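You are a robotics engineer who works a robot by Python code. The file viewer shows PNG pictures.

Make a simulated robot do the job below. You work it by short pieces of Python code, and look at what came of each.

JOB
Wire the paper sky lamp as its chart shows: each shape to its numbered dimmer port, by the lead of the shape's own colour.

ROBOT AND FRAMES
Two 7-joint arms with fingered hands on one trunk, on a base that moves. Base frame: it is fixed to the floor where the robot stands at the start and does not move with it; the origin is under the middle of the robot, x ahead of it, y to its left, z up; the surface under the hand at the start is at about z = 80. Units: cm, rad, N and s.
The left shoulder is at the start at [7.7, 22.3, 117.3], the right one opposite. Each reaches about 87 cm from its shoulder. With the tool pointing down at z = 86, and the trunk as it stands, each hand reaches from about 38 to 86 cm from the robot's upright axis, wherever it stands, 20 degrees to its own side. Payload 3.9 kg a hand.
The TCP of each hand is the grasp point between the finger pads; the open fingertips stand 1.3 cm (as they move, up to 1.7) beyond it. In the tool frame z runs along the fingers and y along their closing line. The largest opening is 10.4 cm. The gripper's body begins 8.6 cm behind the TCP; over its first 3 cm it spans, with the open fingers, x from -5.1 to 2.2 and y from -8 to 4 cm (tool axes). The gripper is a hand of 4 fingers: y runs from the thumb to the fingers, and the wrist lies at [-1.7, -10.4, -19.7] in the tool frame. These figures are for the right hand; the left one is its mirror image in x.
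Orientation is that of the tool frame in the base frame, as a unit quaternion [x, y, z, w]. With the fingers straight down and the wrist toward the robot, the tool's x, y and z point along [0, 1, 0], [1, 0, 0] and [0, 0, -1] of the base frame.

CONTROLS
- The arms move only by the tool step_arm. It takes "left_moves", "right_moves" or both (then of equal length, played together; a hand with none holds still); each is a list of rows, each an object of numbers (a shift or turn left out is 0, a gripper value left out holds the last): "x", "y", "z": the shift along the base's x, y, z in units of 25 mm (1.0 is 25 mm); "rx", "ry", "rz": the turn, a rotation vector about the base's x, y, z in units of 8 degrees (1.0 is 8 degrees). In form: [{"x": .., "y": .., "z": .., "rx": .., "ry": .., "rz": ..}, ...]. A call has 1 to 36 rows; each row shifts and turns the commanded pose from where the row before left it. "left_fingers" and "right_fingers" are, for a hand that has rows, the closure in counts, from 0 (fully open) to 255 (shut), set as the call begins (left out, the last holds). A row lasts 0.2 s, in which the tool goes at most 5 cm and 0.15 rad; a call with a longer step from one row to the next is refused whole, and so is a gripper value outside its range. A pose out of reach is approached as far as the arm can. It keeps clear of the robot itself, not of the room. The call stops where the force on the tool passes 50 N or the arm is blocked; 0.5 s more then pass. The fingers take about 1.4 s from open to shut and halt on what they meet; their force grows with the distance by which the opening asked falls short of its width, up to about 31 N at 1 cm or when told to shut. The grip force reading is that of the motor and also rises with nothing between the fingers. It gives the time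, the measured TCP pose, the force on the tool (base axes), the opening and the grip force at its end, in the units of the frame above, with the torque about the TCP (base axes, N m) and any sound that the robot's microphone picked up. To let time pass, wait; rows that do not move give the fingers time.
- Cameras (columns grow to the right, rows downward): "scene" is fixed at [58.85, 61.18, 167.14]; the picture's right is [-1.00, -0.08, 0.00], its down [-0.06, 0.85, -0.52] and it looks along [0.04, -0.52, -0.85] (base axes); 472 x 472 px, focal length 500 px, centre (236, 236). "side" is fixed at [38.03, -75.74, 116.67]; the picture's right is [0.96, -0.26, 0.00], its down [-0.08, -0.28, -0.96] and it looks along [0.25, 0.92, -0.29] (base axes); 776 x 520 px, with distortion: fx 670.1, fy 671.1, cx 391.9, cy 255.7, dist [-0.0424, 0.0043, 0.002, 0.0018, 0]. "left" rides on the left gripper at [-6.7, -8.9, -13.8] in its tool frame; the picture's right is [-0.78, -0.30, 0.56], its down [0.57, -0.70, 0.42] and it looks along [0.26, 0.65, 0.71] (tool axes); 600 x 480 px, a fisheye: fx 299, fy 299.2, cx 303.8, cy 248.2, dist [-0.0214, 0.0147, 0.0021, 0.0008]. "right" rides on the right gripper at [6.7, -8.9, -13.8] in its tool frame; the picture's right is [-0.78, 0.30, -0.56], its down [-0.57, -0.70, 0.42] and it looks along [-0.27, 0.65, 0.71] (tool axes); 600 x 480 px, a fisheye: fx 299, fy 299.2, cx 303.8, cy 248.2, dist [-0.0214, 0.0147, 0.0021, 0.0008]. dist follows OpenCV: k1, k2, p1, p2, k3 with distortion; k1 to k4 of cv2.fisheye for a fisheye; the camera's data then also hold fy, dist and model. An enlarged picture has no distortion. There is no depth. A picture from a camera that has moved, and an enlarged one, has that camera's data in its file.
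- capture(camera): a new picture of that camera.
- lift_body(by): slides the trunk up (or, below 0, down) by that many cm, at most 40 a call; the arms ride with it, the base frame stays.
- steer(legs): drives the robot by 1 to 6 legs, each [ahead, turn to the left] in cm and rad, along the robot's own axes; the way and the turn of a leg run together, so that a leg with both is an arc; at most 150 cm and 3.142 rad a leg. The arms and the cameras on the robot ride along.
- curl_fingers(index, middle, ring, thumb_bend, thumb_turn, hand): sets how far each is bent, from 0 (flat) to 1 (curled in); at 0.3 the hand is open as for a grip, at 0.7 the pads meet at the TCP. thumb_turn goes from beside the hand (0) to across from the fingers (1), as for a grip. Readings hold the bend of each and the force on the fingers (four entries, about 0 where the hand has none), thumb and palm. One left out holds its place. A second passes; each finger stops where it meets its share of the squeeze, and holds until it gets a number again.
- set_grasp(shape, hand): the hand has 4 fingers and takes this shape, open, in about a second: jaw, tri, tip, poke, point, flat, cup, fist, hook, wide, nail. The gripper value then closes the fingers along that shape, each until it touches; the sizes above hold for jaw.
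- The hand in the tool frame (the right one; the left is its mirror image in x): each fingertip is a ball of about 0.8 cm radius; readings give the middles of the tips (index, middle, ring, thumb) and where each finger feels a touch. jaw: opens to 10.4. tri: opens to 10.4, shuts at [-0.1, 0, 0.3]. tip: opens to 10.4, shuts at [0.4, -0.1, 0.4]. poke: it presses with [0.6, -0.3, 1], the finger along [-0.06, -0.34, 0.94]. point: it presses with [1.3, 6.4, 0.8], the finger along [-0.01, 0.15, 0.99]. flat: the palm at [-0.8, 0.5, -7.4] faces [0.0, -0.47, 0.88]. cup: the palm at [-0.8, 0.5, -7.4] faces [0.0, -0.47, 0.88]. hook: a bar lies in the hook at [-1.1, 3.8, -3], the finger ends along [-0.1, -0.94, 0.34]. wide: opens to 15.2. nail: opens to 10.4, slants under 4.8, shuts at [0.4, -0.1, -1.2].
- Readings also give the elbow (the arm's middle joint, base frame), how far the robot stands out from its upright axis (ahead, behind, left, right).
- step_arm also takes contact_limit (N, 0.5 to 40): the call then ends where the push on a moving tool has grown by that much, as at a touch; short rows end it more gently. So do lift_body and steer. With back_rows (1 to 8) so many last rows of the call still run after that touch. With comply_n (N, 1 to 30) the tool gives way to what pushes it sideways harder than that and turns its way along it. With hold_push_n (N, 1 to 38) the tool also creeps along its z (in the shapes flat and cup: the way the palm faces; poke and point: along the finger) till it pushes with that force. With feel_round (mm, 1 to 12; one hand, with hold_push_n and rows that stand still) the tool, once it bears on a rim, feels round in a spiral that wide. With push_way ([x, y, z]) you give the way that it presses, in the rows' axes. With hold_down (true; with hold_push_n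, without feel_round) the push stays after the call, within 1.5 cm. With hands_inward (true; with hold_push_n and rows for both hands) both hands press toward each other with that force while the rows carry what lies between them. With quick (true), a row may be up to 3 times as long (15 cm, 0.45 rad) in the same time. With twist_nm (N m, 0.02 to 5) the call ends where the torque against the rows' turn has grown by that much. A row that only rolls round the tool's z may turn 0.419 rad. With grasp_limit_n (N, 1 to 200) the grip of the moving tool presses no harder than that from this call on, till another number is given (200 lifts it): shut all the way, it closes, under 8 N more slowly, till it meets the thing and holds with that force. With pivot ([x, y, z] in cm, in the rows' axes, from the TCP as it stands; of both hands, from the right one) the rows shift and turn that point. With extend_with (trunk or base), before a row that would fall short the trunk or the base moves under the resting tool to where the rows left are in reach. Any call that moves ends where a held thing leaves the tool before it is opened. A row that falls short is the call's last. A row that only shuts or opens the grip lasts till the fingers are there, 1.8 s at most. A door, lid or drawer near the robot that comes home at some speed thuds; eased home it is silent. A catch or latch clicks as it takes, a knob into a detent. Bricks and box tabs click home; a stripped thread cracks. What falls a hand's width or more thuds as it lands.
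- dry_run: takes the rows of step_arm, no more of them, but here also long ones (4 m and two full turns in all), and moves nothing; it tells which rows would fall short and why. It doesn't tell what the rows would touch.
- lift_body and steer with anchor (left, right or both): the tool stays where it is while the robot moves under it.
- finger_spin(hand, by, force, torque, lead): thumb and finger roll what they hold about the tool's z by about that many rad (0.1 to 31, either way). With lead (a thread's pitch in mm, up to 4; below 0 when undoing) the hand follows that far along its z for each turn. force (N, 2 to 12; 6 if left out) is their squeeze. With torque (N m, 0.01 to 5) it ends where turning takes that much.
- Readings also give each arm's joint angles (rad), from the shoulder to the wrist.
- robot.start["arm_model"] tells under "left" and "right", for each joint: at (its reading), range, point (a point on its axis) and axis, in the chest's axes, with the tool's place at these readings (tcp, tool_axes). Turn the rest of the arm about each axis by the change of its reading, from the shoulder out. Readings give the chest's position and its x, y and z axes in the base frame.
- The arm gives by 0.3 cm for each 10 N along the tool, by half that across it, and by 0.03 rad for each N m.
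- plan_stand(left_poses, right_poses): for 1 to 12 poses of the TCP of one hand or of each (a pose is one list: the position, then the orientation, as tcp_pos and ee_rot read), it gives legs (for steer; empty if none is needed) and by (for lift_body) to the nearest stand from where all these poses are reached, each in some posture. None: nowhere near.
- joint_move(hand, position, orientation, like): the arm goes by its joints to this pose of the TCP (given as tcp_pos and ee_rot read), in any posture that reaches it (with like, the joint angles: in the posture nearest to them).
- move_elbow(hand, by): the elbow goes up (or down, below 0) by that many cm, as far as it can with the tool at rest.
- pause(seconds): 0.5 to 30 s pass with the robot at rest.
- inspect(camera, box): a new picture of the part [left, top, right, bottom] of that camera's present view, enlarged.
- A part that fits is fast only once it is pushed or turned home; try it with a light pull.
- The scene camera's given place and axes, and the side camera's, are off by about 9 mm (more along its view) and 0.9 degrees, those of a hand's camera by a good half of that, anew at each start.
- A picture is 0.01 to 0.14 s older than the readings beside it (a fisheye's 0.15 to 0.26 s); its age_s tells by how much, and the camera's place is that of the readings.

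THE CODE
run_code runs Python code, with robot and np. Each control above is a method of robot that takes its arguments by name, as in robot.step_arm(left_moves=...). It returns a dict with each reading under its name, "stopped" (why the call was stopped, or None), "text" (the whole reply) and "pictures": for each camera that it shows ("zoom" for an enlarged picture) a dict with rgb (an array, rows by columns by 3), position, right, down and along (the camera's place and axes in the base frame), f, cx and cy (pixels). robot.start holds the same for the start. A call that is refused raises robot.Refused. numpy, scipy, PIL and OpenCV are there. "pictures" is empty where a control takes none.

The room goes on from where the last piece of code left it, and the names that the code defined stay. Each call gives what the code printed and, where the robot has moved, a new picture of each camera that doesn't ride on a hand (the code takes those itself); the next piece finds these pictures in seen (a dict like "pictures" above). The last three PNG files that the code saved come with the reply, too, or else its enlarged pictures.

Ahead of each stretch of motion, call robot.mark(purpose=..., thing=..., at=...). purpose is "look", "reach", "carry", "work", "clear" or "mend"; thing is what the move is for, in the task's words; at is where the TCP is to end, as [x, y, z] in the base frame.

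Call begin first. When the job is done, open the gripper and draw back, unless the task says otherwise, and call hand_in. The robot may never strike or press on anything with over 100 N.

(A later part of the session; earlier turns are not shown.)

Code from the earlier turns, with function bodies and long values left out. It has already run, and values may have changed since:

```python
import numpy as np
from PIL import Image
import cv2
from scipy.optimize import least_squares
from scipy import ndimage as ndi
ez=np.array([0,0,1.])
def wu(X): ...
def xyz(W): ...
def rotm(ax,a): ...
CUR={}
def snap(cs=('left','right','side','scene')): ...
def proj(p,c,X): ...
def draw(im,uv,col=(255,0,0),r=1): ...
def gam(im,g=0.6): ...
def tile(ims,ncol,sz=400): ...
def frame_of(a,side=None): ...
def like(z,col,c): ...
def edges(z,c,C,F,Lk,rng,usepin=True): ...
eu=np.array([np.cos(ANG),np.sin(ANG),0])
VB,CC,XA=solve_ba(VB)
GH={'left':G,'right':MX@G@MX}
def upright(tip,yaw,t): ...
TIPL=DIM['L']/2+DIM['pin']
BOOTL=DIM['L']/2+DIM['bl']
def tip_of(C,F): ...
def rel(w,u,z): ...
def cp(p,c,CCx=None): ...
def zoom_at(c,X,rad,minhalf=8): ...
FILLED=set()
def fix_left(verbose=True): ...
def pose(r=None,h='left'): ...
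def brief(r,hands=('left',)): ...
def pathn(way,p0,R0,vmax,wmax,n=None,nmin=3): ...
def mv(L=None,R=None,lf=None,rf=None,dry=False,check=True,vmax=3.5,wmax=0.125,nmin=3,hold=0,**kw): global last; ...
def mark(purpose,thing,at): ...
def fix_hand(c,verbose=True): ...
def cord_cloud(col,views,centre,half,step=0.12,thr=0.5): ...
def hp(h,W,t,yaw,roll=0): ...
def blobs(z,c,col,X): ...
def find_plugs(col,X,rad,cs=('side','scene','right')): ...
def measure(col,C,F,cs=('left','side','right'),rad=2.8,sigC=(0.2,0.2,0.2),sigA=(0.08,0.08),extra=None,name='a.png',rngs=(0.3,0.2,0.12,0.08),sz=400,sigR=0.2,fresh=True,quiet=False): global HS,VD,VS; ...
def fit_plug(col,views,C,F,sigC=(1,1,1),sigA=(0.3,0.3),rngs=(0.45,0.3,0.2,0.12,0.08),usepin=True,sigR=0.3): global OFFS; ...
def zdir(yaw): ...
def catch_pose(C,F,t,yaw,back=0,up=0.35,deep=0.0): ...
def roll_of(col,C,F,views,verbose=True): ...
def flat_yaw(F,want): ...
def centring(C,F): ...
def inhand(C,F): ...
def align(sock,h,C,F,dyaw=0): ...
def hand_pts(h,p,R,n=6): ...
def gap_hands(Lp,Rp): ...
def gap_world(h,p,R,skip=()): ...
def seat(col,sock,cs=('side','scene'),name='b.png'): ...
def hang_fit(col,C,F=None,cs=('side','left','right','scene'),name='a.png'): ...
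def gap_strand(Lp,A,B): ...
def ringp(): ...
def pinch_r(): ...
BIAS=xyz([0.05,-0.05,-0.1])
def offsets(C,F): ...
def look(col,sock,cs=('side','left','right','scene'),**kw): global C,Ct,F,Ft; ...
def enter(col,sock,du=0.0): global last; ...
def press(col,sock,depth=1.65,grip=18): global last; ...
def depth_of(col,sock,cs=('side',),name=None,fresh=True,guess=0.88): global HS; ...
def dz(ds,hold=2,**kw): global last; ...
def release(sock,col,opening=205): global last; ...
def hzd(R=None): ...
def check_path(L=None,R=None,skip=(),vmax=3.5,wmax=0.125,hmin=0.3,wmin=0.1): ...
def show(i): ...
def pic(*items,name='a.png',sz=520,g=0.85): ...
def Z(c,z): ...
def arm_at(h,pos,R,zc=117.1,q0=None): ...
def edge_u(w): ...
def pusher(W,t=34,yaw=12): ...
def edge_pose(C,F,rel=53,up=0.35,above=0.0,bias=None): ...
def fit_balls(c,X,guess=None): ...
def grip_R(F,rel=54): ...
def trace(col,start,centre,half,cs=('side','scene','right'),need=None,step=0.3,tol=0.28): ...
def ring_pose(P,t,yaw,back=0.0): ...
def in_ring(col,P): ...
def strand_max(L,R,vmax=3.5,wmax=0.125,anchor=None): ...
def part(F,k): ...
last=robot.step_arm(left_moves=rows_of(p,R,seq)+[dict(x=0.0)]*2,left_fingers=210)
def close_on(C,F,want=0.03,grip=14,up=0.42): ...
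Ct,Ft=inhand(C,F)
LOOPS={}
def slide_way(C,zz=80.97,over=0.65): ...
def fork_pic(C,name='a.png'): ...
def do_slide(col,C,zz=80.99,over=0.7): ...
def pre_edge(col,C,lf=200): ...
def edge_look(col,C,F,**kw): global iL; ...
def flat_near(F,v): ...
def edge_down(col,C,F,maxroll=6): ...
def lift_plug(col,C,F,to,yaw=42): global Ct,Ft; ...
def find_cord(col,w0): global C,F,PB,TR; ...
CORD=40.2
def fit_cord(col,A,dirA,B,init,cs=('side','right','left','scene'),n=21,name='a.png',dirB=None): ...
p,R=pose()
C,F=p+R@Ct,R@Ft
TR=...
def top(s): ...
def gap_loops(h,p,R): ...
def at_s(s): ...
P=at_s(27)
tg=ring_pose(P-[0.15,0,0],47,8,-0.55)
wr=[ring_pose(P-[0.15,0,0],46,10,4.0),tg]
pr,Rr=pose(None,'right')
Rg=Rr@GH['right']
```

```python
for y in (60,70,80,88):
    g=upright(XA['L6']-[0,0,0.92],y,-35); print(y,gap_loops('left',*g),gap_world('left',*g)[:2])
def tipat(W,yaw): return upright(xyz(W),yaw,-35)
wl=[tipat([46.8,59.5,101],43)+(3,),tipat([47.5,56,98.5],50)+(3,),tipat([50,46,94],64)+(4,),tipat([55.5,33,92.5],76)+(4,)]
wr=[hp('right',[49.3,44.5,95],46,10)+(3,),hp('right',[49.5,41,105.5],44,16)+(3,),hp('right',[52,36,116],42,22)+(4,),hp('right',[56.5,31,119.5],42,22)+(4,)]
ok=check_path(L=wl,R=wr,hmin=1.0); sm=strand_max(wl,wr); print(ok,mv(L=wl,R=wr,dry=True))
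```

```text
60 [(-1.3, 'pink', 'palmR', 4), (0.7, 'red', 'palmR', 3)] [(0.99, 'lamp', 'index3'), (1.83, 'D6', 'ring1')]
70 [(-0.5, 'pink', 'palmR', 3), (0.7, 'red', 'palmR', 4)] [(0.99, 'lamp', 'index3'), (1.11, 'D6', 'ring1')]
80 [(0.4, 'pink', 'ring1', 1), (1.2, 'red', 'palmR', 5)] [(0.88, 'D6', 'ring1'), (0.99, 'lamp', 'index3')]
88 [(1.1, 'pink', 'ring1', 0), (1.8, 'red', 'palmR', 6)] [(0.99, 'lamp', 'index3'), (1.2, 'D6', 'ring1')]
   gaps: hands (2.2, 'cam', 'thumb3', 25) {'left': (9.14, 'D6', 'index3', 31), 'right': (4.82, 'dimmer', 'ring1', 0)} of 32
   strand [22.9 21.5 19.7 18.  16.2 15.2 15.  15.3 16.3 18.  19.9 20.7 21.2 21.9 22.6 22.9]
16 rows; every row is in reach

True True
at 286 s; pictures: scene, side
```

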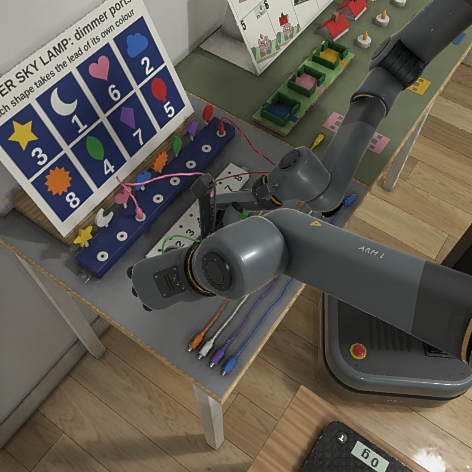

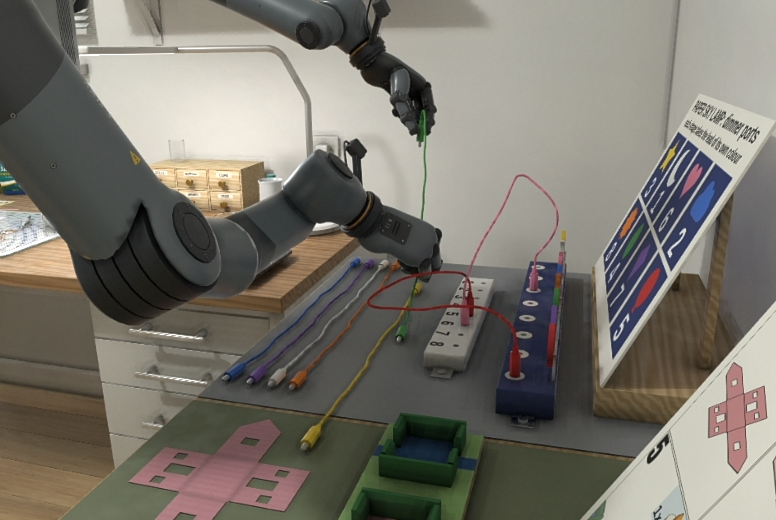

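```python
wl=[tipat([46.6,60,101.6],42)+(3,),tipat([46.8,59.5,101],45)+(3,),tipat([48,52.5,98],56)+(3,),tipat([51,43,94.5],68)+(3,),tipat([55.5,33,92.5],78)+(3,)]
wr=[hp('right',[49.3,41.5,95],46,10)+(3,),hp('right',[49.7,38,105],44,16)+(3,),hp('right',[51.5,34.5,114],42,20)+(3,),hp('right',[54,32,118],42,22)+(3,),hp('right',[56.5,30.5,119.5],42,22)+(3,)]
ok=check_path(L=wl,R=wr,hmin=1.0); sm=strand_max(wl,wr)
assert ok and sm<23.5
mark('carry','green lead',wl[-1][0])
mv(L=wl,R=wr,hold=2)
snap(); fix_hand('right',False); fix_hand('left',False)
print([(wu(P).round(2),n) for P,n in find_plugs('green',xyz([57,28,103]),8,cs=('side','scene','right','left'))],wu(pinch_r()))
p,R=pose(); C,F=measure('green',p+R@Ct,R@Ft,cs=('side','left','right'),sigC=(.4,.3,.3),sigA=(0.15,0.15),sigR=0.03,rngs=(0.5,0.4,0.3,0.2,0.12,0.08),name='b.png'); centring(C,F); Ct,Ft=inhand(C,F)
pic(('side',xyz([57,30,104]),19),('scene',xyz([57,32,102]),19),name='a.png',sz=560)
```

```text
gaps: hands (3.0, 'cam', 'thumb3', 29) {'left': (9.15, 'D6', 'index3', 33), 'right': (4.82, 'dimmer', 'ring1', 0)} of 34
   strand [23.2 22.4 21.7 21.3 20.9 20.9 21.1 20.8 20.9 21.3 21.4 21.6 22.  22.1 22.3 22.7 22.9]
t 290.5 stopped None
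   L [54.77 33.28 95.45] F [ 0.3  0.1 -0. ] w 0.61 grip 13.9 ff [13.3, 0.1, 0.0, 0.1, 13.4, 0.0] touch [[-0.6, 0.42, 0.45], None, None, [-0.17, -0.7, 0.23]] q [ 0.98  0.69 -1.39  2.04  0.43 -1.66  2.9 ] elb [ 19.  51. 115.]
   R [ 56.66  29.99 119.64] F [ 0.1  0.1 -0.1] w 0.01 grip 2.4 ff [0.1, 0.0, 0.0, 0.0, 0.0, 0.0] touch None q [ 0.7   0.52 -0.44  2.29  0.59 -1.74  1.73] elb [ 50.  -9. 109.]
[(array([ 57.74,  27.7 , 105.28]), 4), (array([ 57.29,  27.63, 106.51]), 2)] [ 56.5    30.497 119.612]
plug [55.612 32.905 94.76 ] axis [ 0.024 -0.095 -0.995] [('side', 96, 0.006, 0.03), ('left', 31, 0.008, 0.04), ('right', 29, 0.012, 0.02)]
   plug from pinch: outward 0.04, toward index -0.03, down 0.54; skew 0.7 tilt 58.3 | bias [ 0.28 -0.2  -0.05]
at 291 s; pictures: scene, side, b.png, a.png
```

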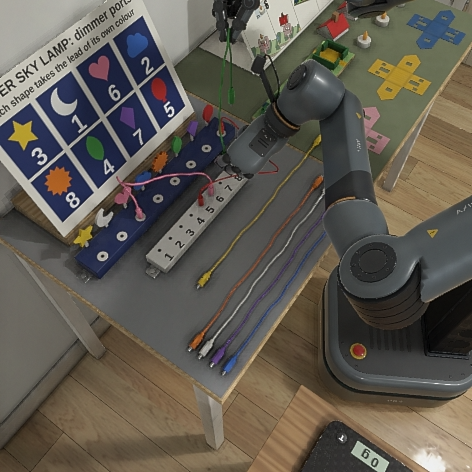

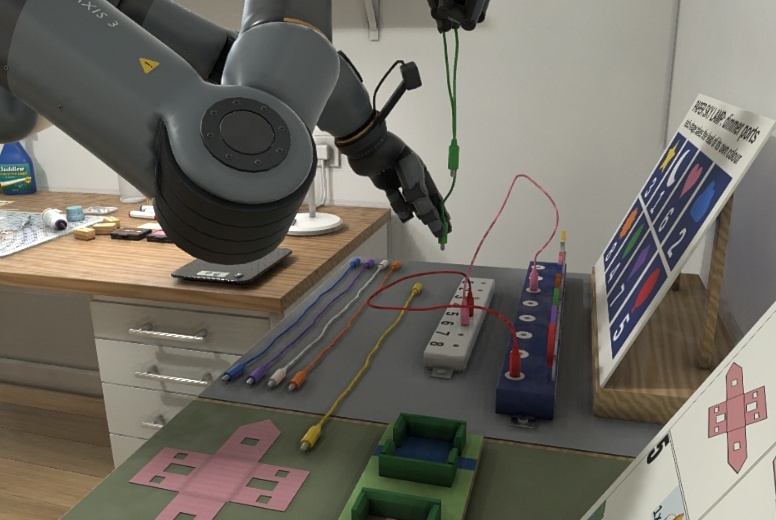

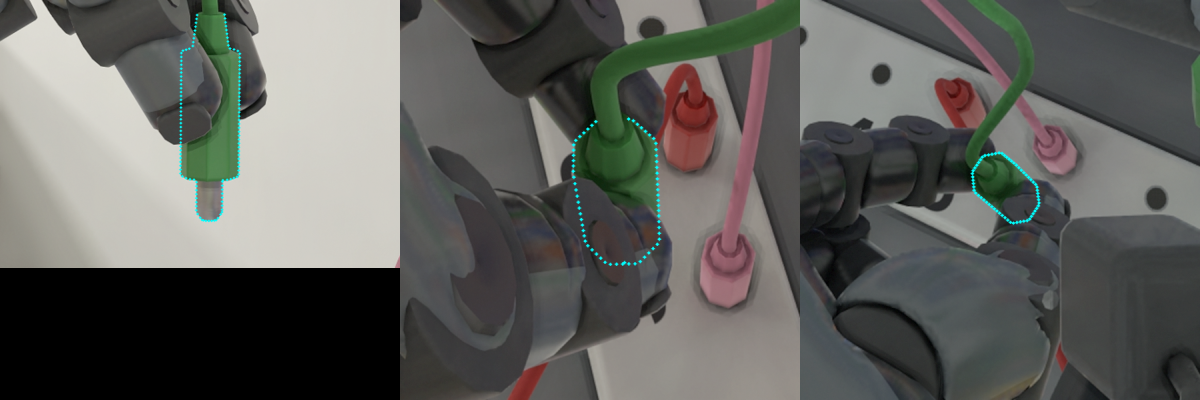

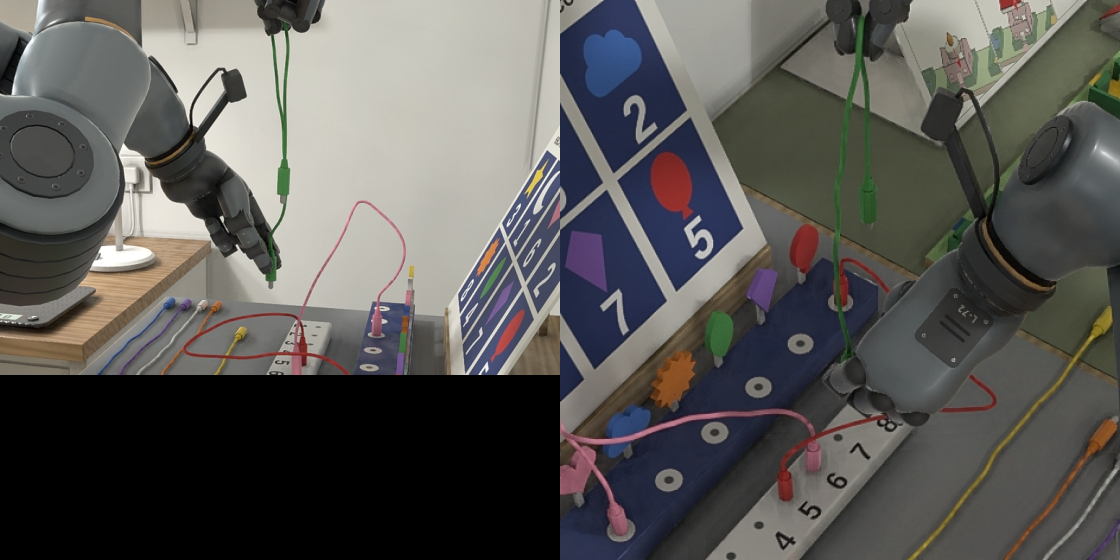

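```python
a=align('L6',0.45,C,F,dyaw=2)
wl=[(a[0]+xyz([-2.5,0.2,4.0]),a[1],4),(a[0]+xyz([-0.3,0,1.0]),a[1],2),a+(1.2,)]
wr=[hp('right',[63.5,29.7,114],42,22)+(4,),hp('right',[65.7,29.5,110.8],42,22)+(2,),hp('right',[66,29.5,109.8],42,22)+(1.2,)]
ok=check_path(L=wl,R=wr,hmin=1.0); sm=strand_max(wl,wr); print(gap_loops('left',*a),gap_world('left',*align('L6',-0.92,C,F,dyaw=2)))
assert ok and sm<23.5
mark('carry','green plug to the leaf socket',a[0])
mv(L=wl,R=wr,hold=2)
look('green','L6',cs=('side','left','right'))
```

```text
gaps: hands (4.4, 'cam', 'thumb3', 0) {'left': (1.72, 'D6', 'ring1', 19), 'right': (15.01, 'chart', 'ring1', 19)} of 20
   strand [22.9 22.8 22.6 22.5 22.4 22.3 22.2 22.2 22.2 22.2]
[(0.8, 'pink', 'ring1', 2), (2.0, 'red', 'palmR', 5)] [(0.99, 'D6', 'ring1'), (1.07, 'lamp', 'thumb3'), (1.15, 'D6', 'ring1')]
t 293.9 stopped None
   L [65.73 30.74 86.39] F [-0.2 -0.3 -0.4] w 0.64 grip 13.9 ff [14.1, 0.0, 0.1, 0.0, 14.1, 0.0] touch [[-0.59, 0.39, 0.39], None, None, [-0.15, -0.6, 0.29]] q [ 0.94  0.19 -1.37  1.27  0.28 -1.49  2.76] elb [ 25.  39. 110.]
   R [ 66.18  29.02 109.97] F [ 0.1  0.2 -0.4] w 0.01 grip 3.7 ff [0.0, 0.1, 0.0, 0.0, 0.1, 0.0] touch None q [ 0.52  0.58 -0.41  2.05  0.56 -1.38  1.49] elb [ 48. -13. 106.]
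plug [66.406 30.649 85.634] axis [-0.009  0.082 -0.997] [('side', 67, 0.008, 0.01), ('left', 39, 0.009, 0.01), ('right', 49, 0.019, 0.01)]
   plug from pinch: outward 0.03, toward index 0.12, down 0.61; skew 5.8 tilt 56.4 | bias [ 0.12 -0.14 -0.03]
   tip - socket [-0.03  0.19  0.41] off square to the pads 2.9
at 295 s; pictures: scene, side, a.png
```

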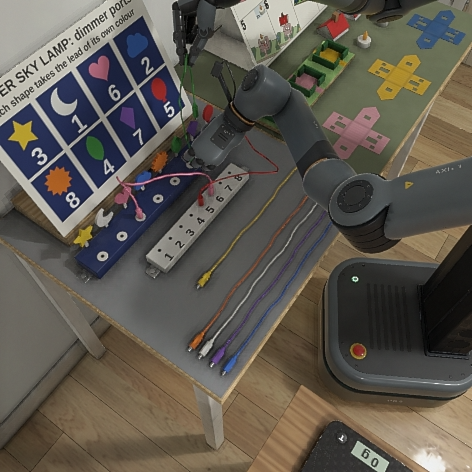

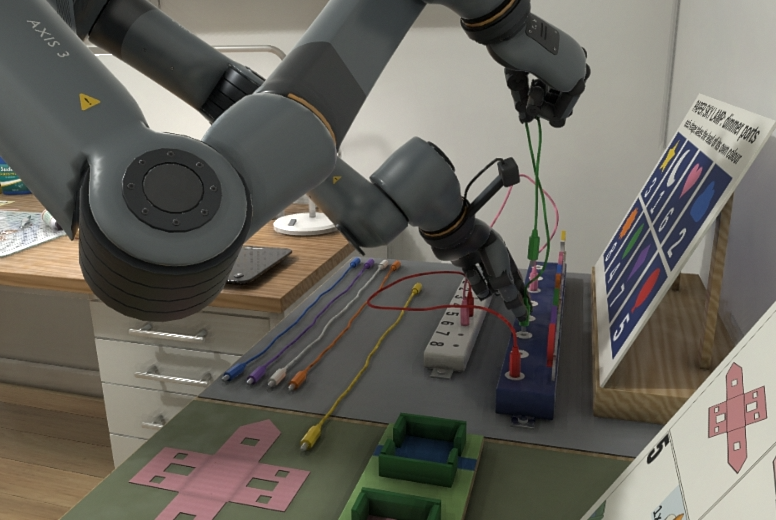

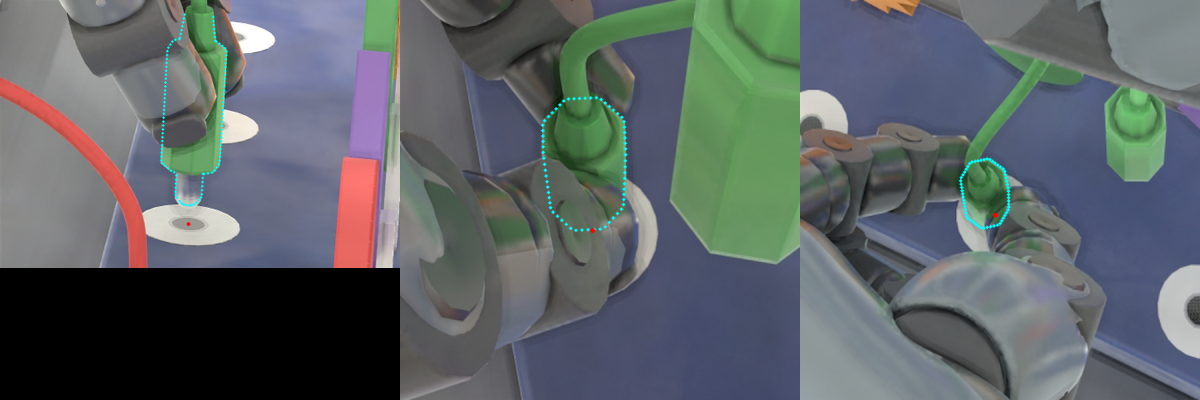

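```python
def insert(col,sock,cs=('side','left','right')):
    enter(col,sock)
    f=last.get('left_mean force',last['left_wrist_force'])[2]
    look(col,sock,cs=cs,sigA=(.03,.03)); e=wu(tip_of(C,F)-XA[sock]); do=offsets(C,F)[0]
    if e[2]<-0.1 and np.hypot(e[0],e[1])<0.16 and f<3.6 and -0.32<do<0.2:
        ok=press(col,sock,depth=1.65); d=depth_of(col,sock,name='b.png',cs=cs[:2]); print('snap',ok,'depth',d); return ok
    print('NOT PRESSED',e,f,do); return False
insert('green','L6')
```

```text
t 296.4 stopped None
   L [65.75 30.92 85.88] F [-0.2  0.6  3. ] w 0.65 grip 14.2 ff [14.6, 0.1, 0.0, 0.0, 14.4, 0.0] touch [[-0.54, 0.4, 0.43], None, None, [-0.27, -0.54, 0.25]] q [ 0.92  0.22 -1.34  1.29  0.3  -1.44  2.75] elb [ 25.  40. 110.]
plug [66.422 30.635 85.143] axis [ 0.001 -0.063 -0.998] [('side', 79, 0.005, 0.01), ('left', 34, 0.006, 0.01), ('right', 36, 0.01, 0.02)]
   plug from pinch: outward 0.04, toward index 0.03, down 0.53; skew 1.9 tilt 57.6 | bias [ 0.12 -0.2  -0.09]
   tip - socket [ 0.   -0.14 -0.08] off square to the pads -0.9
NOT PRESSED [ 0.003 -0.143 -0.084] 2.96 0.036556209137005066
at 296 s; pictures: scene, side, a.png
```

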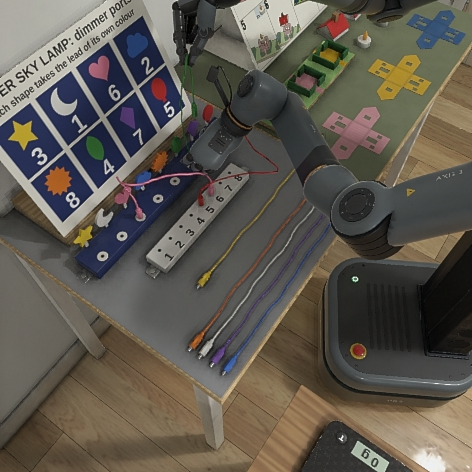

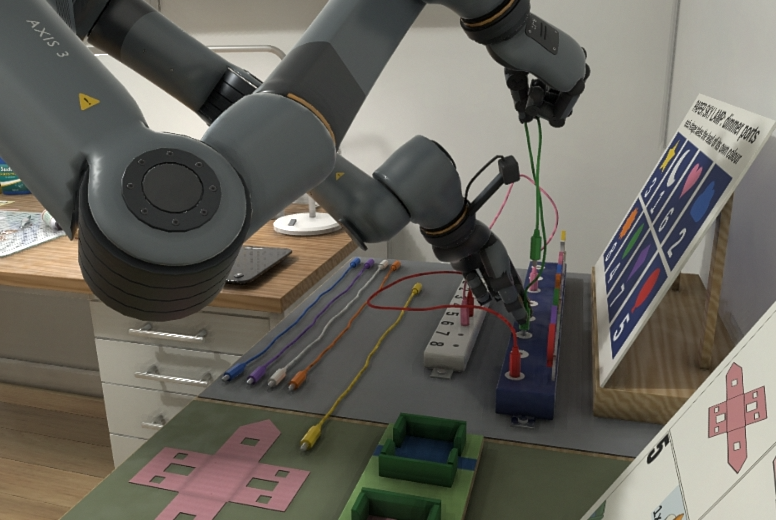

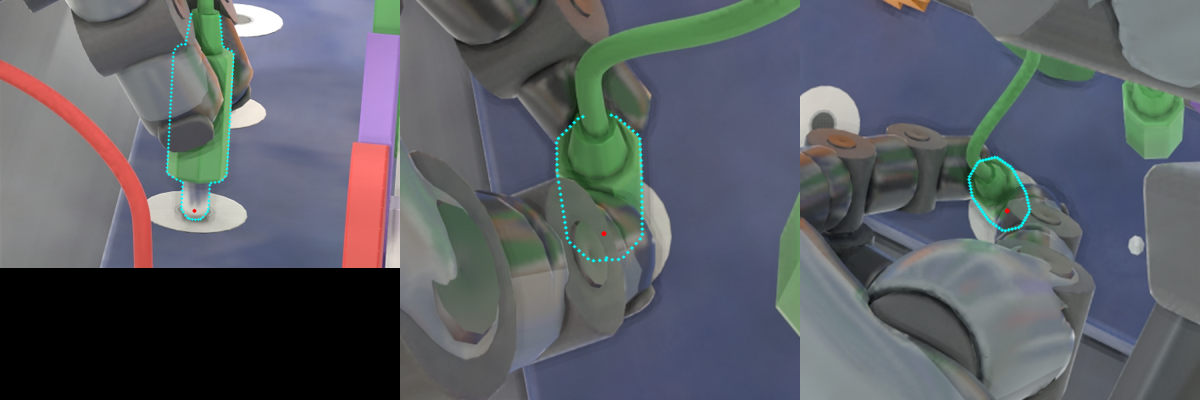

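```python
def finish(col,sock,cs=('side','left','right')):
    f=last.get('left_mean force',last['left_wrist_force'])[2]
    look(col,sock,cs=cs,sigA=(.03,.03)); e=wu(tip_of(C,F)-XA[sock]); do=offsets(C,F)[0]
    if e[2]<-0.12 and np.hypot(e[0],e[1])<0.16 and f<5.5 and -0.32<do<0.2:
        ok=press(col,sock,depth=1.65-max(0,f-2.5)/14); d=depth_of(col,sock,name='b.png',cs=cs[:2]); print('snap',ok,'depth',d); return ok
    print('NOT PRESSED',e,f,do); return False
def insert(col,sock,cs=('side','left','right')):
    enter(col,sock); return finish(col,sock,cs)
mv(L=[align('L6',-0.16,C,F)],nmin=2,hold=2,check=False)
finish('green','L6')
```

```text
t 297.5 stopped None
   L [65.7  30.94 85.69] F [-0.3  0.5  3. ] w 0.65 grip 13.6 ff [15.0, 0.1, 0.0, 0.0, 14.1, 0.0] touch [[-0.66, 0.38, 0.4], None, None, [-0.24, -0.52, 0.25]] q [ 0.93  0.19 -1.37  1.26  0.26 -1.47  2.76] elb [ 26.  39. 109.]
plug [66.423 30.754 84.964] axis [-0.004  0.084 -0.996] [('side', 70, 0.006, 0.01), ('left', 36, 0.008, 0.01), ('right', 50, 0.024, 0.02)]
   plug from pinch: outward 0.02, toward index 0.14, down 0.57; skew 6.6 tilt 56.1 | bias [ 0.17 -0.25 -0.04]
   tip - socket [-0.01  0.3  -0.26] off square to the pads 3.8
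NOT PRESSED [-0.006  0.304 -0.26 ] 3.04 0.019414061786943007
at 298 s; pictures: scene, side, a.png
```

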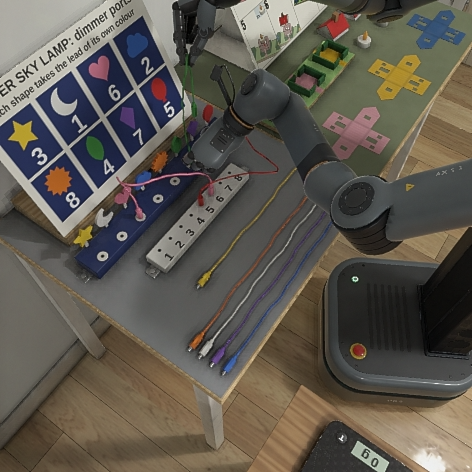

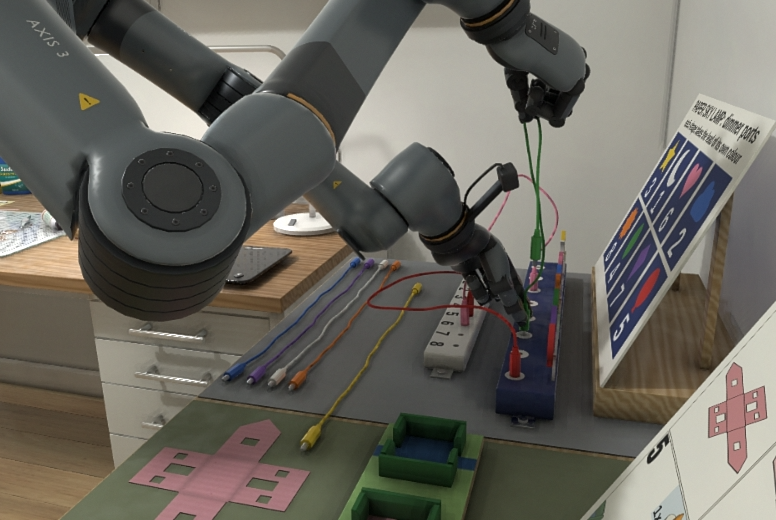

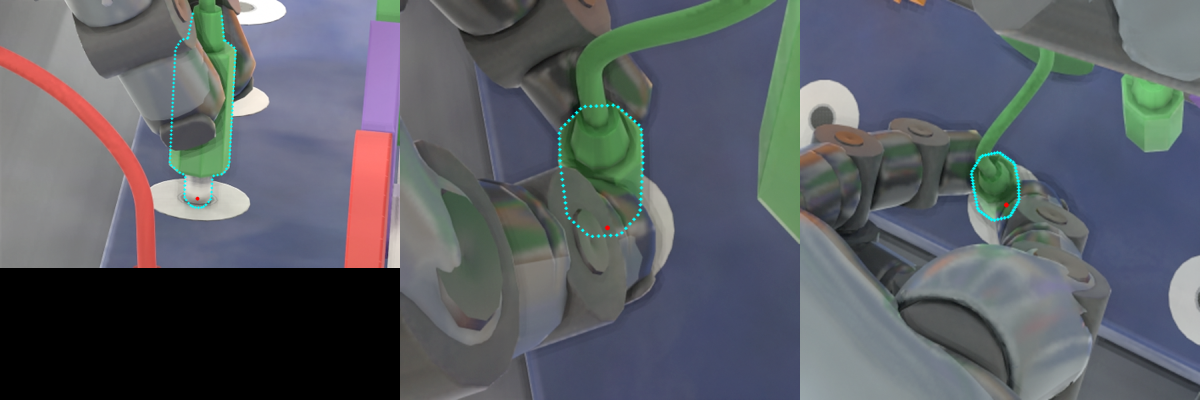

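```python
_edges0=edges
def finger_balls():
    """spheres along the left thumb and index, from the readings"""
    p,R=pose(); T=np.array(last['left_fingertips']); b=xyz([0.18,-0.1,-0.05]); out=[]
    for tip,d,r0,r1,L in ((T[3],np.array([0.0,-0.45,-0.9]),0.85,1.1,4.5),(T[0],np.array([-0.08,0.6,-0.8]),0.75,0.95,3.5)):
        for s in np.linspace(0,L,10): out.append(np.r_[p+b+R@(tip+d*s),r0+(r1-r0)*min(1,s/1.8)])
    out.append(np.r_[p+b+R@(T[3]+[0,-0.3,0.6]),0.55])
    return np.array(out)
USEOCC=True
def edges(z,c,C,F,Lk,rng,usepin=True):
    M,N,Q,sc=_edges0(z,c,C,F,Lk,rng,usepin)
    if not USEOCC or not len(M): return M,N,Q,sc
    B=finger_balls(); o,_=cp(z,c); X=C+M@F.T; d=X-o; L=np.linalg.norm(d,axis=1); d/=L[:,None]
    v=B[None,:,:3]-o; t=(v*d[:,None]).sum(2); dist=np.linalg.norm(v-t[...,None]*d[:,None],axis=2)
    hid=((dist<B[None,:,3]+0.12)&(t<L[:,None]+0.25)).any(1)
    return M[~hid],N[~hid],Q[~hid],sc
for F0 in (frame_of(-ez,F[:,1]),F):
  for du in (-0.1,0.1):
    C1,F1=measure('green',XA['L6']+[0,0,TIPL-0.26]+du*eu,F0,cs=('side','left','right'),sigR=0.03,sigA=(.08,.08),fresh=False,extra=XA['L6']); print('    tip',wu(tip_of(C1,F1)-XA['L6']).round(2))
```

```text
plug [66.418 30.645 85.025] axis [ 0.001  0.01  -1.   ] [('side', 67, 0.009, 0.01), ('left', 31, 0.008, 0.02), ('right', 32, 0.01, 0.01)]
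    tip [-0.    0.03 -0.21]
plug [66.418 30.654 85.017] axis [ 0.001  0.013 -1.   ] [('side', 66, 0.008, 0.02), ('left', 31, 0.008, 0.02), ('right', 32, 0.01, 0.01)]
    tip [ 0.    0.05 -0.21]
plug [66.419 30.648 85.023] axis [ 0.001  0.014 -1.   ] [('side', 67, 0.009, 0.01), ('left', 31, 0.007, 0.02), ('right', 32, 0.011, 0.01)]
    tip [-0.    0.04 -0.21]
plug [66.418 30.659 85.015] axis [ 0.001  0.017 -1.   ] [('side', 68, 0.007, 0.02), ('left', 31, 0.007, 0.02), ('right', 32, 0.011, 0.01)]
    tip [-0.    0.06 -0.22]
at 298 s; pictures: a.png
```

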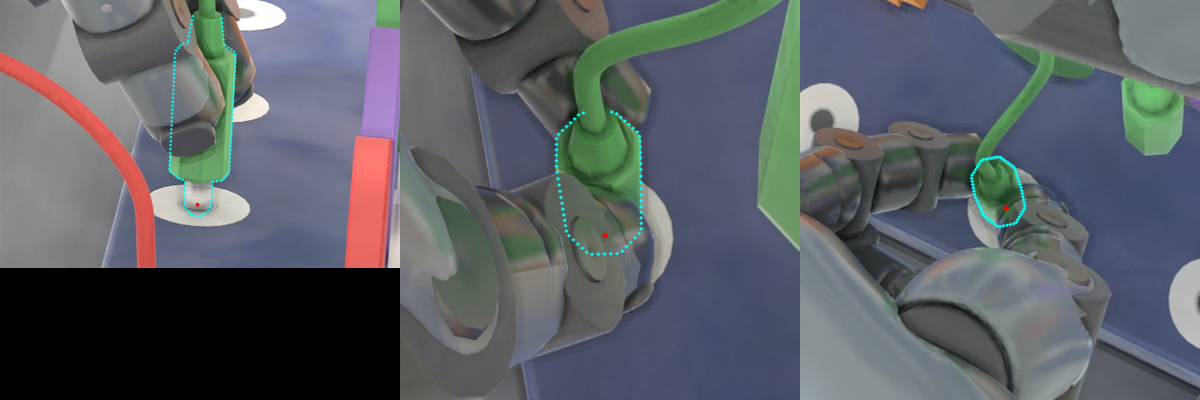

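```python
C,F=C1,F1; Ct,Ft=inhand(C,F)
ok=press('green','L6',depth=1.62); print(ok,depth_of('green','L6',name='b.png',cs=('side','left')))
```

```text
t 299.1 stopped None
   L [65.53 30.89 84.94] F [ 0.8  1.6 11.6] w 0.62 grip 17.8 ff [20.0, 0.0, 0.1, 0.0, 18.3, 0.1] touch [[-0.62, 0.33, 0.43], None, None, [-0.24, -0.62, 0.16]] q [ 0.92  0.18 -1.38  1.23  0.25 -1.44  2.78] elb [ 25.  39. 109.]
   > heard: snap
True 0.92
at 299 s; pictures: scene, side, b.png
```

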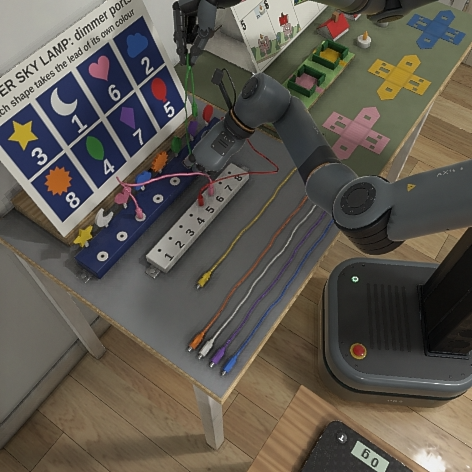

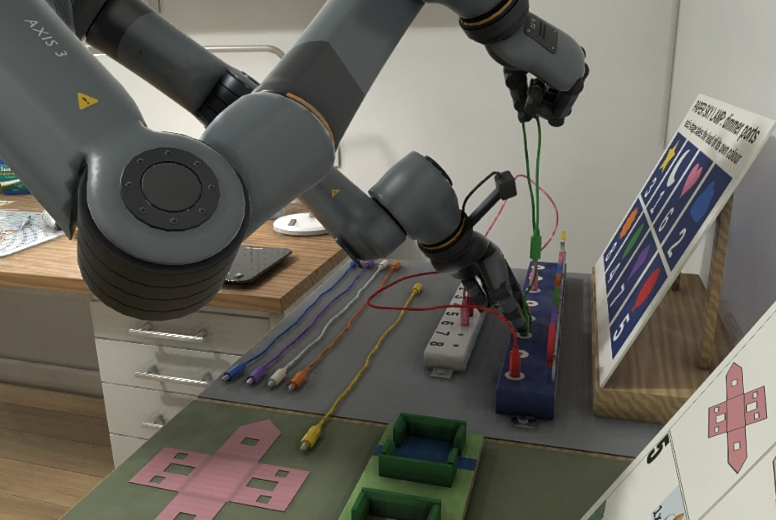

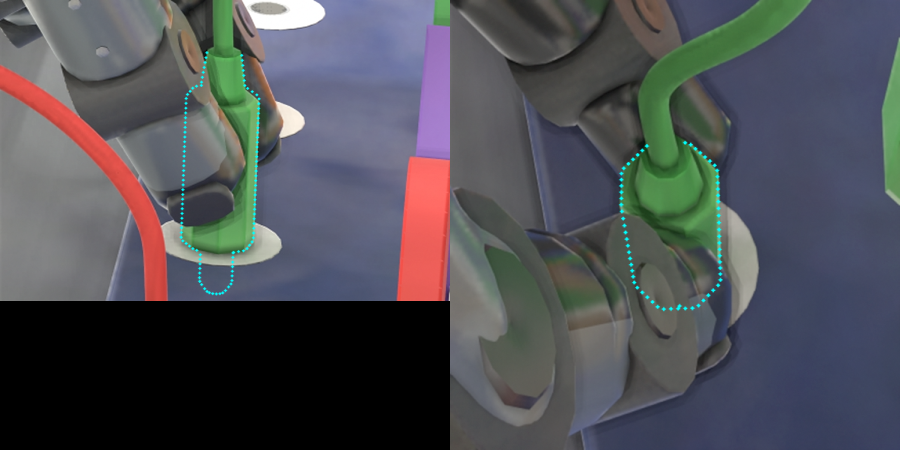

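```python
FILLED.add('L6')
def second_plan(sock,ring,off,yaw=75,t=42,ryaw=22,back=3.6):
    p,R=pose(); Be=xyz(ring)+xyz(off); pre=catch_pose(Be,frame_of(-ez,eu),-34,yaw,back=back,up=0.6); r0=wu(pinch_r())
    wl=[(p-2.2*hzd()+[0,0,1.6],R,2.5),((p+pre[0])/2-1.0*hzd()+[0,0,0.8],R,2.5),pre+(3.5,)]
    mid=(r0+np.array(ring))/2; mid[2]=max(r0[2],ring[2])-0.3
    wr=[pose(None,'right')+(1.5,),hp('right',mid,t,ryaw)+(3.5,),hp('right',ring,t,ryaw)+(3.5,)]
    ok=check_path(L=wl,R=wr,skip=(sock,),hmin=0.8); sm=strand_max(wl,wr,anchor=sock)
    print('   at the catch',[gap_hands(catch_pose(Be,frame_of(-ez,eu),-34,y,up=0.45),wr[-1][:2]) for y in (yaw-20,yaw,yaw+10)],gap_loops('left',*catch_pose(Be,frame_of(-ez,eu),-34,yaw,up=0.45))[:2])
    return wl,wr,Be,ok,sm
def see_hanging(col,Be,cs=('side','left','right')):
    snap(); fix_hand('right',False); fix_hand('left',False)
    cands=find_plugs(col,Be,4,cs=('side','right','left','scene')); print([(wu(P).round(2),n) for P,n in cands])
    return hang_fit(col,min(cands,key=lambda c:np.linalg.norm(c[0]-Be)-0.5*c[1])[0],cs=cs)
release('L6','green')
wl,wr,Be,ok,sm=second_plan('L6',[55.8,33.6,107.0],[1.2,-2.8,-14.3])
assert ok and sm<23.9
mark('reach','green lead, second plug',catch_pose(Be,frame_of(-ez,eu),-34,75)[0])
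mv(L=wl,R=wr,lf=200,hold=4)
C,F=see_hanging('green',Be); print(flat_yaw(F,65),depth_of('green','L6'))
```

```text
t 300.2 stopped None
   L [65.6  30.78 85.16] F [-0.4 -0.1 -0.7] w 2.27 grip 0.0 ff [0.0, 0.0, 0.0, 0.0, 0.0, 0.0] touch None q [ 0.93  0.19 -1.38  1.25  0.28 -1.45  2.78] elb [ 25.  39. 110.]
   gaps: hands (1.2, 'cam', 'thumb1', 21) {'left': (0.69, 'D6', 'ring1', 3), 'right': (15.01, 'chart', 'ring1', 0)} of 22
   strand [23.6 23.6 23.6 23.6 23.8 23.9 23.8 23.6 23.5 23.5 23.5]
   at the catch [(0.6, 'cam', 'thumb1'), (-0.6, 'cam', 'palmR'), (-1.1, 'cam', 'palmR')] [(3.6, 'red', 'index3', 6), (4.1, 'pink', 'index3', 4)]
t 303.3 stopped None
   L [52.97 31.88 93.47] F [0.  0.  0.3] w 2.33 grip 0.0 ff [0.1, 0.0, 0.0, 0.0, 0.0, 0.0] touch None q [ 0.71  0.58 -1.3   2.01  0.09 -1.74  2.7 ] elb [ 16.  48. 108.]
   R [ 55.87  33.11 107.2 ] F [ 0.2 -0.2 -0.1] w 0.01 grip 2.9 ff [0.1, 0.0, 0.0, 0.0, 0.0, 0.0] touch None q [ 0.47  0.48 -0.65  2.18  0.3  -1.44  1.7 ] elb [ 45. -11. 104.]
[(array([57.67, 30.85, 92.7 ]), 3)]
plug [57.683 30.852 92.567] axis [ 0.015  0.005 -1.   ] [('side', 121, 0.016, 0.04), ('left', 71, 0.01, 0.05), ('right', 29, 0.005, 0.05)]
roll [('side', 0.3, 0.84, 0.165), ('left', 44.9, 0.95, 0.154), ('right', 5.0, 0.98, 0.006)] -> turn 0.2
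74.02601108130004 0.93
at 304 s; pictures: scene, side, a.png
```

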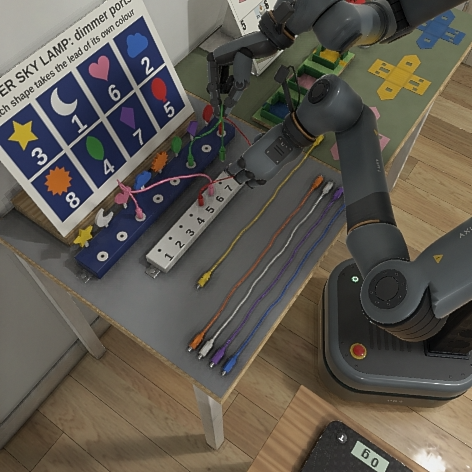

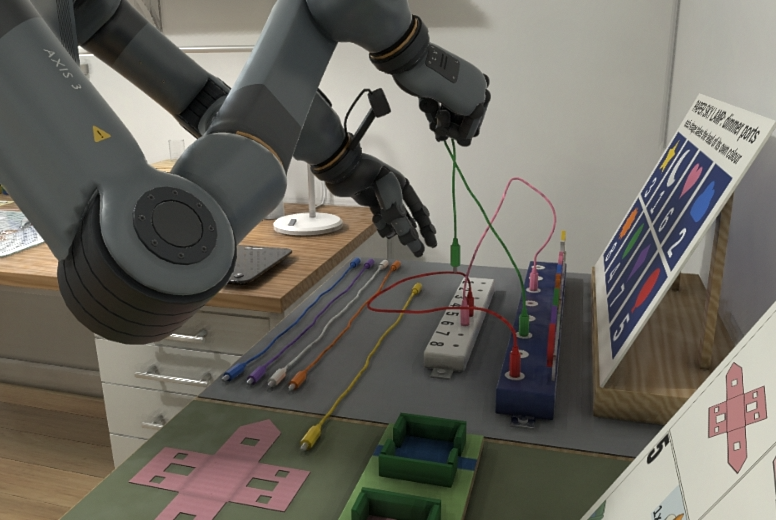

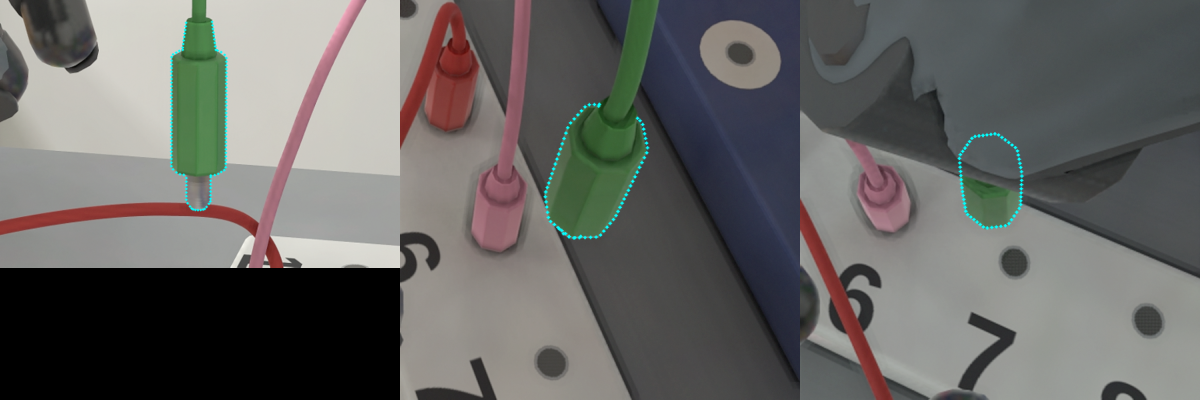

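```python
r0=wu(pinch_r()); print(r0)
for t,y in ((42,22),(30,22),(20,25),(10,30),(30,40),(20,45),(10,45),(35,55)):
    Rp=hp('right',r0,t,y); Bn=xyz(r0)+rotm(ez,np.radians(y-22))@(C-xyz(r0))
    print(t,y,[gap_hands(catch_pose(Bn,F,tl,yl,up=0.45),Rp)[0] for tl,yl in ((-34,74+y-22),(-34,29+y-22),(-42,74+y-22))],np.round(arm_at('right',*Rp,126.1)[:2],2))
```

```text
[ 55.7    33.621 107.172]
42 22 [-0.4, 0.3, 1.2] [0.33 4.  ]
30 22 [1.2, 0.8, 2.3] [0.37 4.  ]
20 25 [2.6, 1.3, 3.4] [0.31 6.  ]
10 30 [3.4, 1.8, 3.7] [0.28 6.  ]
30 40 [1.1, 0.8, 2.3] [0.38 4.  ]
20 45 [2.5, 1.3, 3.3] [0.4 4. ]
10 45 [3.3, 1.8, 3.7] [0.42 4.  ]
35 55 [0.4, 0.5, 1.8] [0.45 4.  ]
at 304 s; pictures: none, as the robot has not moved
```

```python
pre=catch_pose(C,F,-34,74,back=2.4,up=0.45)
wr=[hp('right',r0-[0,0,0.1],20,25)]
assert check_path(L=[pre],R=wr)
mv(L=[pre],R=wr,hold=3)
C,F=see_hanging('green',C); yaw=flat_yaw(F,65); print(yaw,gap_hands(catch_pose(C,F,-34,yaw,up=0.45),pose(None,'right')))
```

```text
gaps: hands (1.3, 'cam', 'thumb1', 0) {'left': (7.24, 'D6', 'index3', 11), 'right': (19.85, 'shapes', 'ring1', 0)} of 12
t 306.3 stopped None
   L [54.79 31.74 93.05] F [0.1 0.4 0.1] w 2.33 grip 0.0 ff [0.0, 0.0, 0.1, 0.0, 0.1, 0.0] touch None q [ 0.74  0.54 -1.3   1.94  0.09 -1.7   2.68] elb [ 17.  47. 108.]
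   R [ 55.84  33.24 107.26] F [-0.4 -0.2 -0.1] w 0.01 grip 3.4 ff [0.1, 0.1, 0.0, 0.0, 0.0, 0.0] touch None q [ 0.72  0.45 -0.78  2.07  0.32 -1.76  1.6 ] elb [ 49.  -6. 108.]
[(array([57.61, 30.88, 93.04]), 4)]
plug [57.542 30.947 92.86 ] axis [ 0.002  0.007 -1.   ] [('side', 119, 0.014, 0.05), ('left', 67, 0.012, 0.06), ('right', 61, 0.01, 0.05)]
roll [('side', 43.1, 0.85, 0.095), ('left', 44.0, 0.91, 0.132), ('right', 3.2, 0.75, 0.004)] -> turn -1.5
70.87626234555303 (2.3, 'cam', 'palmR')
at 306 s; pictures: scene, side, a.png
```

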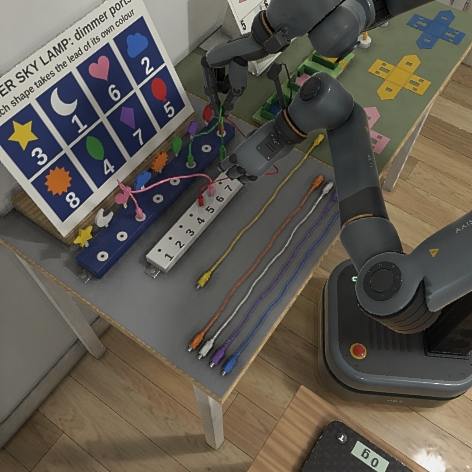

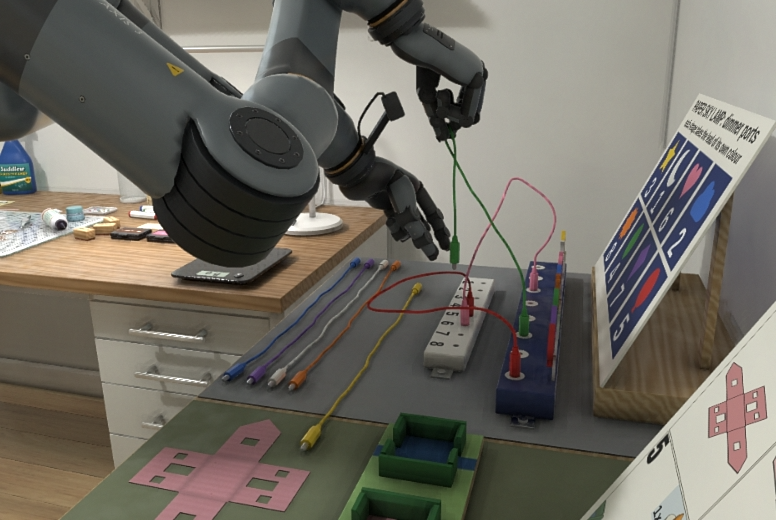

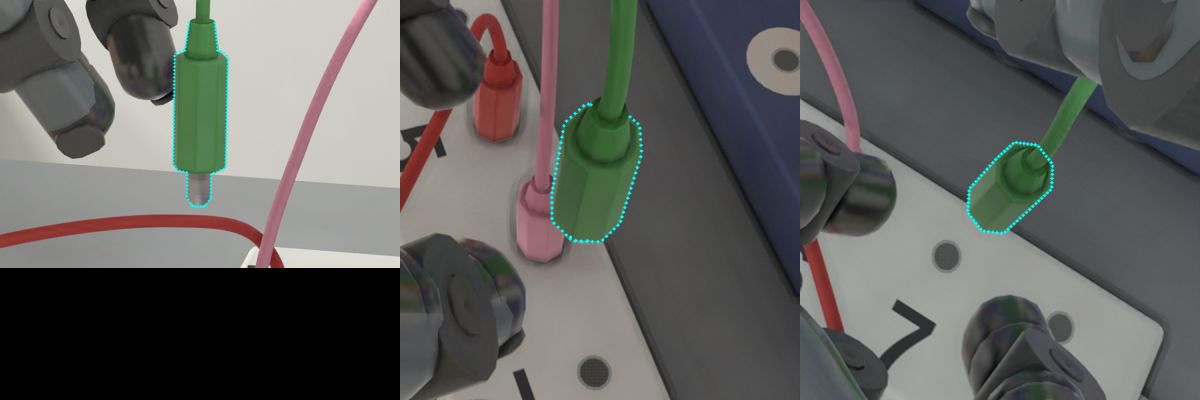

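```python
def catch(col,yaw,t=-34,via=None):
    global C,F,Ct,Ft
    b=centring(C,F); fin=catch_pose(C,F,t,yaw,up=0.45); fin=(fin[0]-0.7*(b-BIAS),fin[1])
    way=([] if via is None else [(fin[0]-via*zdir(yaw),fin[1])])+[fin]
    assert check_path(L=way)
    mark('reach',col+' lead, second plug',fin[0])
    mv(L=way,vmax=2.0,hold=2)
    C,F=measure(col,C,F,cs=('side','left','right'),sigC=(.25,.25,.25),sigA=(.08,.08),sigR=0.03,name='b.png'); centring(C,F)
    do,dy,da=offsets(C,F)[:3]
    if abs(do)<0.6 and abs(dy)<0.5:
        close_on(C,F)
        C,F=measure(col,C,F,cs=('side','left','right'),sigC=(.2,.2,.2),sigA=(.1,.1),sigR=0.03); centring(C,F); Ct,Ft=inhand(C,F)
    else: print('NOT CLOSED')
catch('green',yaw)
```

```text
plug from pinch: outward 2.16, toward index 0.04, down 0.18; skew -0.1 tilt 55.6 | bias [ 0.15 -0.14  0.09]
   gaps: hands (2.4, 'cam', 'palmR', 4) {'left': (7.01, 'D6', 'index3', 2)} of 6
t 307.6 stopped None
   L [56.93 31.09 93.6 ] F [-0.1  0.1 -0. ] w 2.33 grip 0.0 ff [0.0, 0.1, 0.0, 0.0, 0.1, 0.1] touch None q [ 0.78  0.52 -1.3   1.89  0.13 -1.64  2.64] elb [ 18.  47. 109.]
plug [57.513 31.006 92.838] axis [-0.001  0.007 -1.   ] [('side', 84, 0.009, 0.05), ('left', 48, 0.011, 0.06), ('right', 54, 0.012, 0.03)]
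   plug from pinch: outward -0.12, toward index 0.12, down 0.49; skew -0.1 tilt 55.5 | bias [ 0.15 -0.1  -0.17]
t 308.5 stopped None
   L [56.74 31.31 93.42] F [-0.4  0.8  0.4] w 2.33 grip 0.0 ff [0.0, 0.1, 0.1, 0.0, 0.1, 0.0] touch None q [ 0.78  0.53 -1.3   1.9   0.13 -1.64  2.64] elb [ 18.  47. 109.]
t 310.2 stopped None
   L [56.75 31.32 93.41] F [-0.4 -0.2  0. ] w 0.73 grip 14.1 ff [12.6, 0.0, 0.0, 0.0, 12.7, 0.0] touch [[-0.46, 0.5, 0.32], None, None, [0.0, -0.49, 0.17]] q [ 0.78  0.53 -1.3   1.9   0.13 -1.64  2.64] elb [ 18.  47. 109.]
   touch [[-0.46, 0.5, 0.32], None, None, [0.0, -0.49, 0.17]]
plug [57.384 31.221 92.835] axis [ 0.057  0.103 -0.993] [('side', 81, 0.01, 0.03), ('left', 30, 0.011, 0.04), ('right', 37, 0.015, 0.03)]
   plug from pinch: outward -0.17, toward index 0.13, down 0.46; skew 6.2 tilt 56.3 | bias [ 0.23 -0.14 -0.03]
at 310 s; pictures: scene, side, b.png, a.png
```

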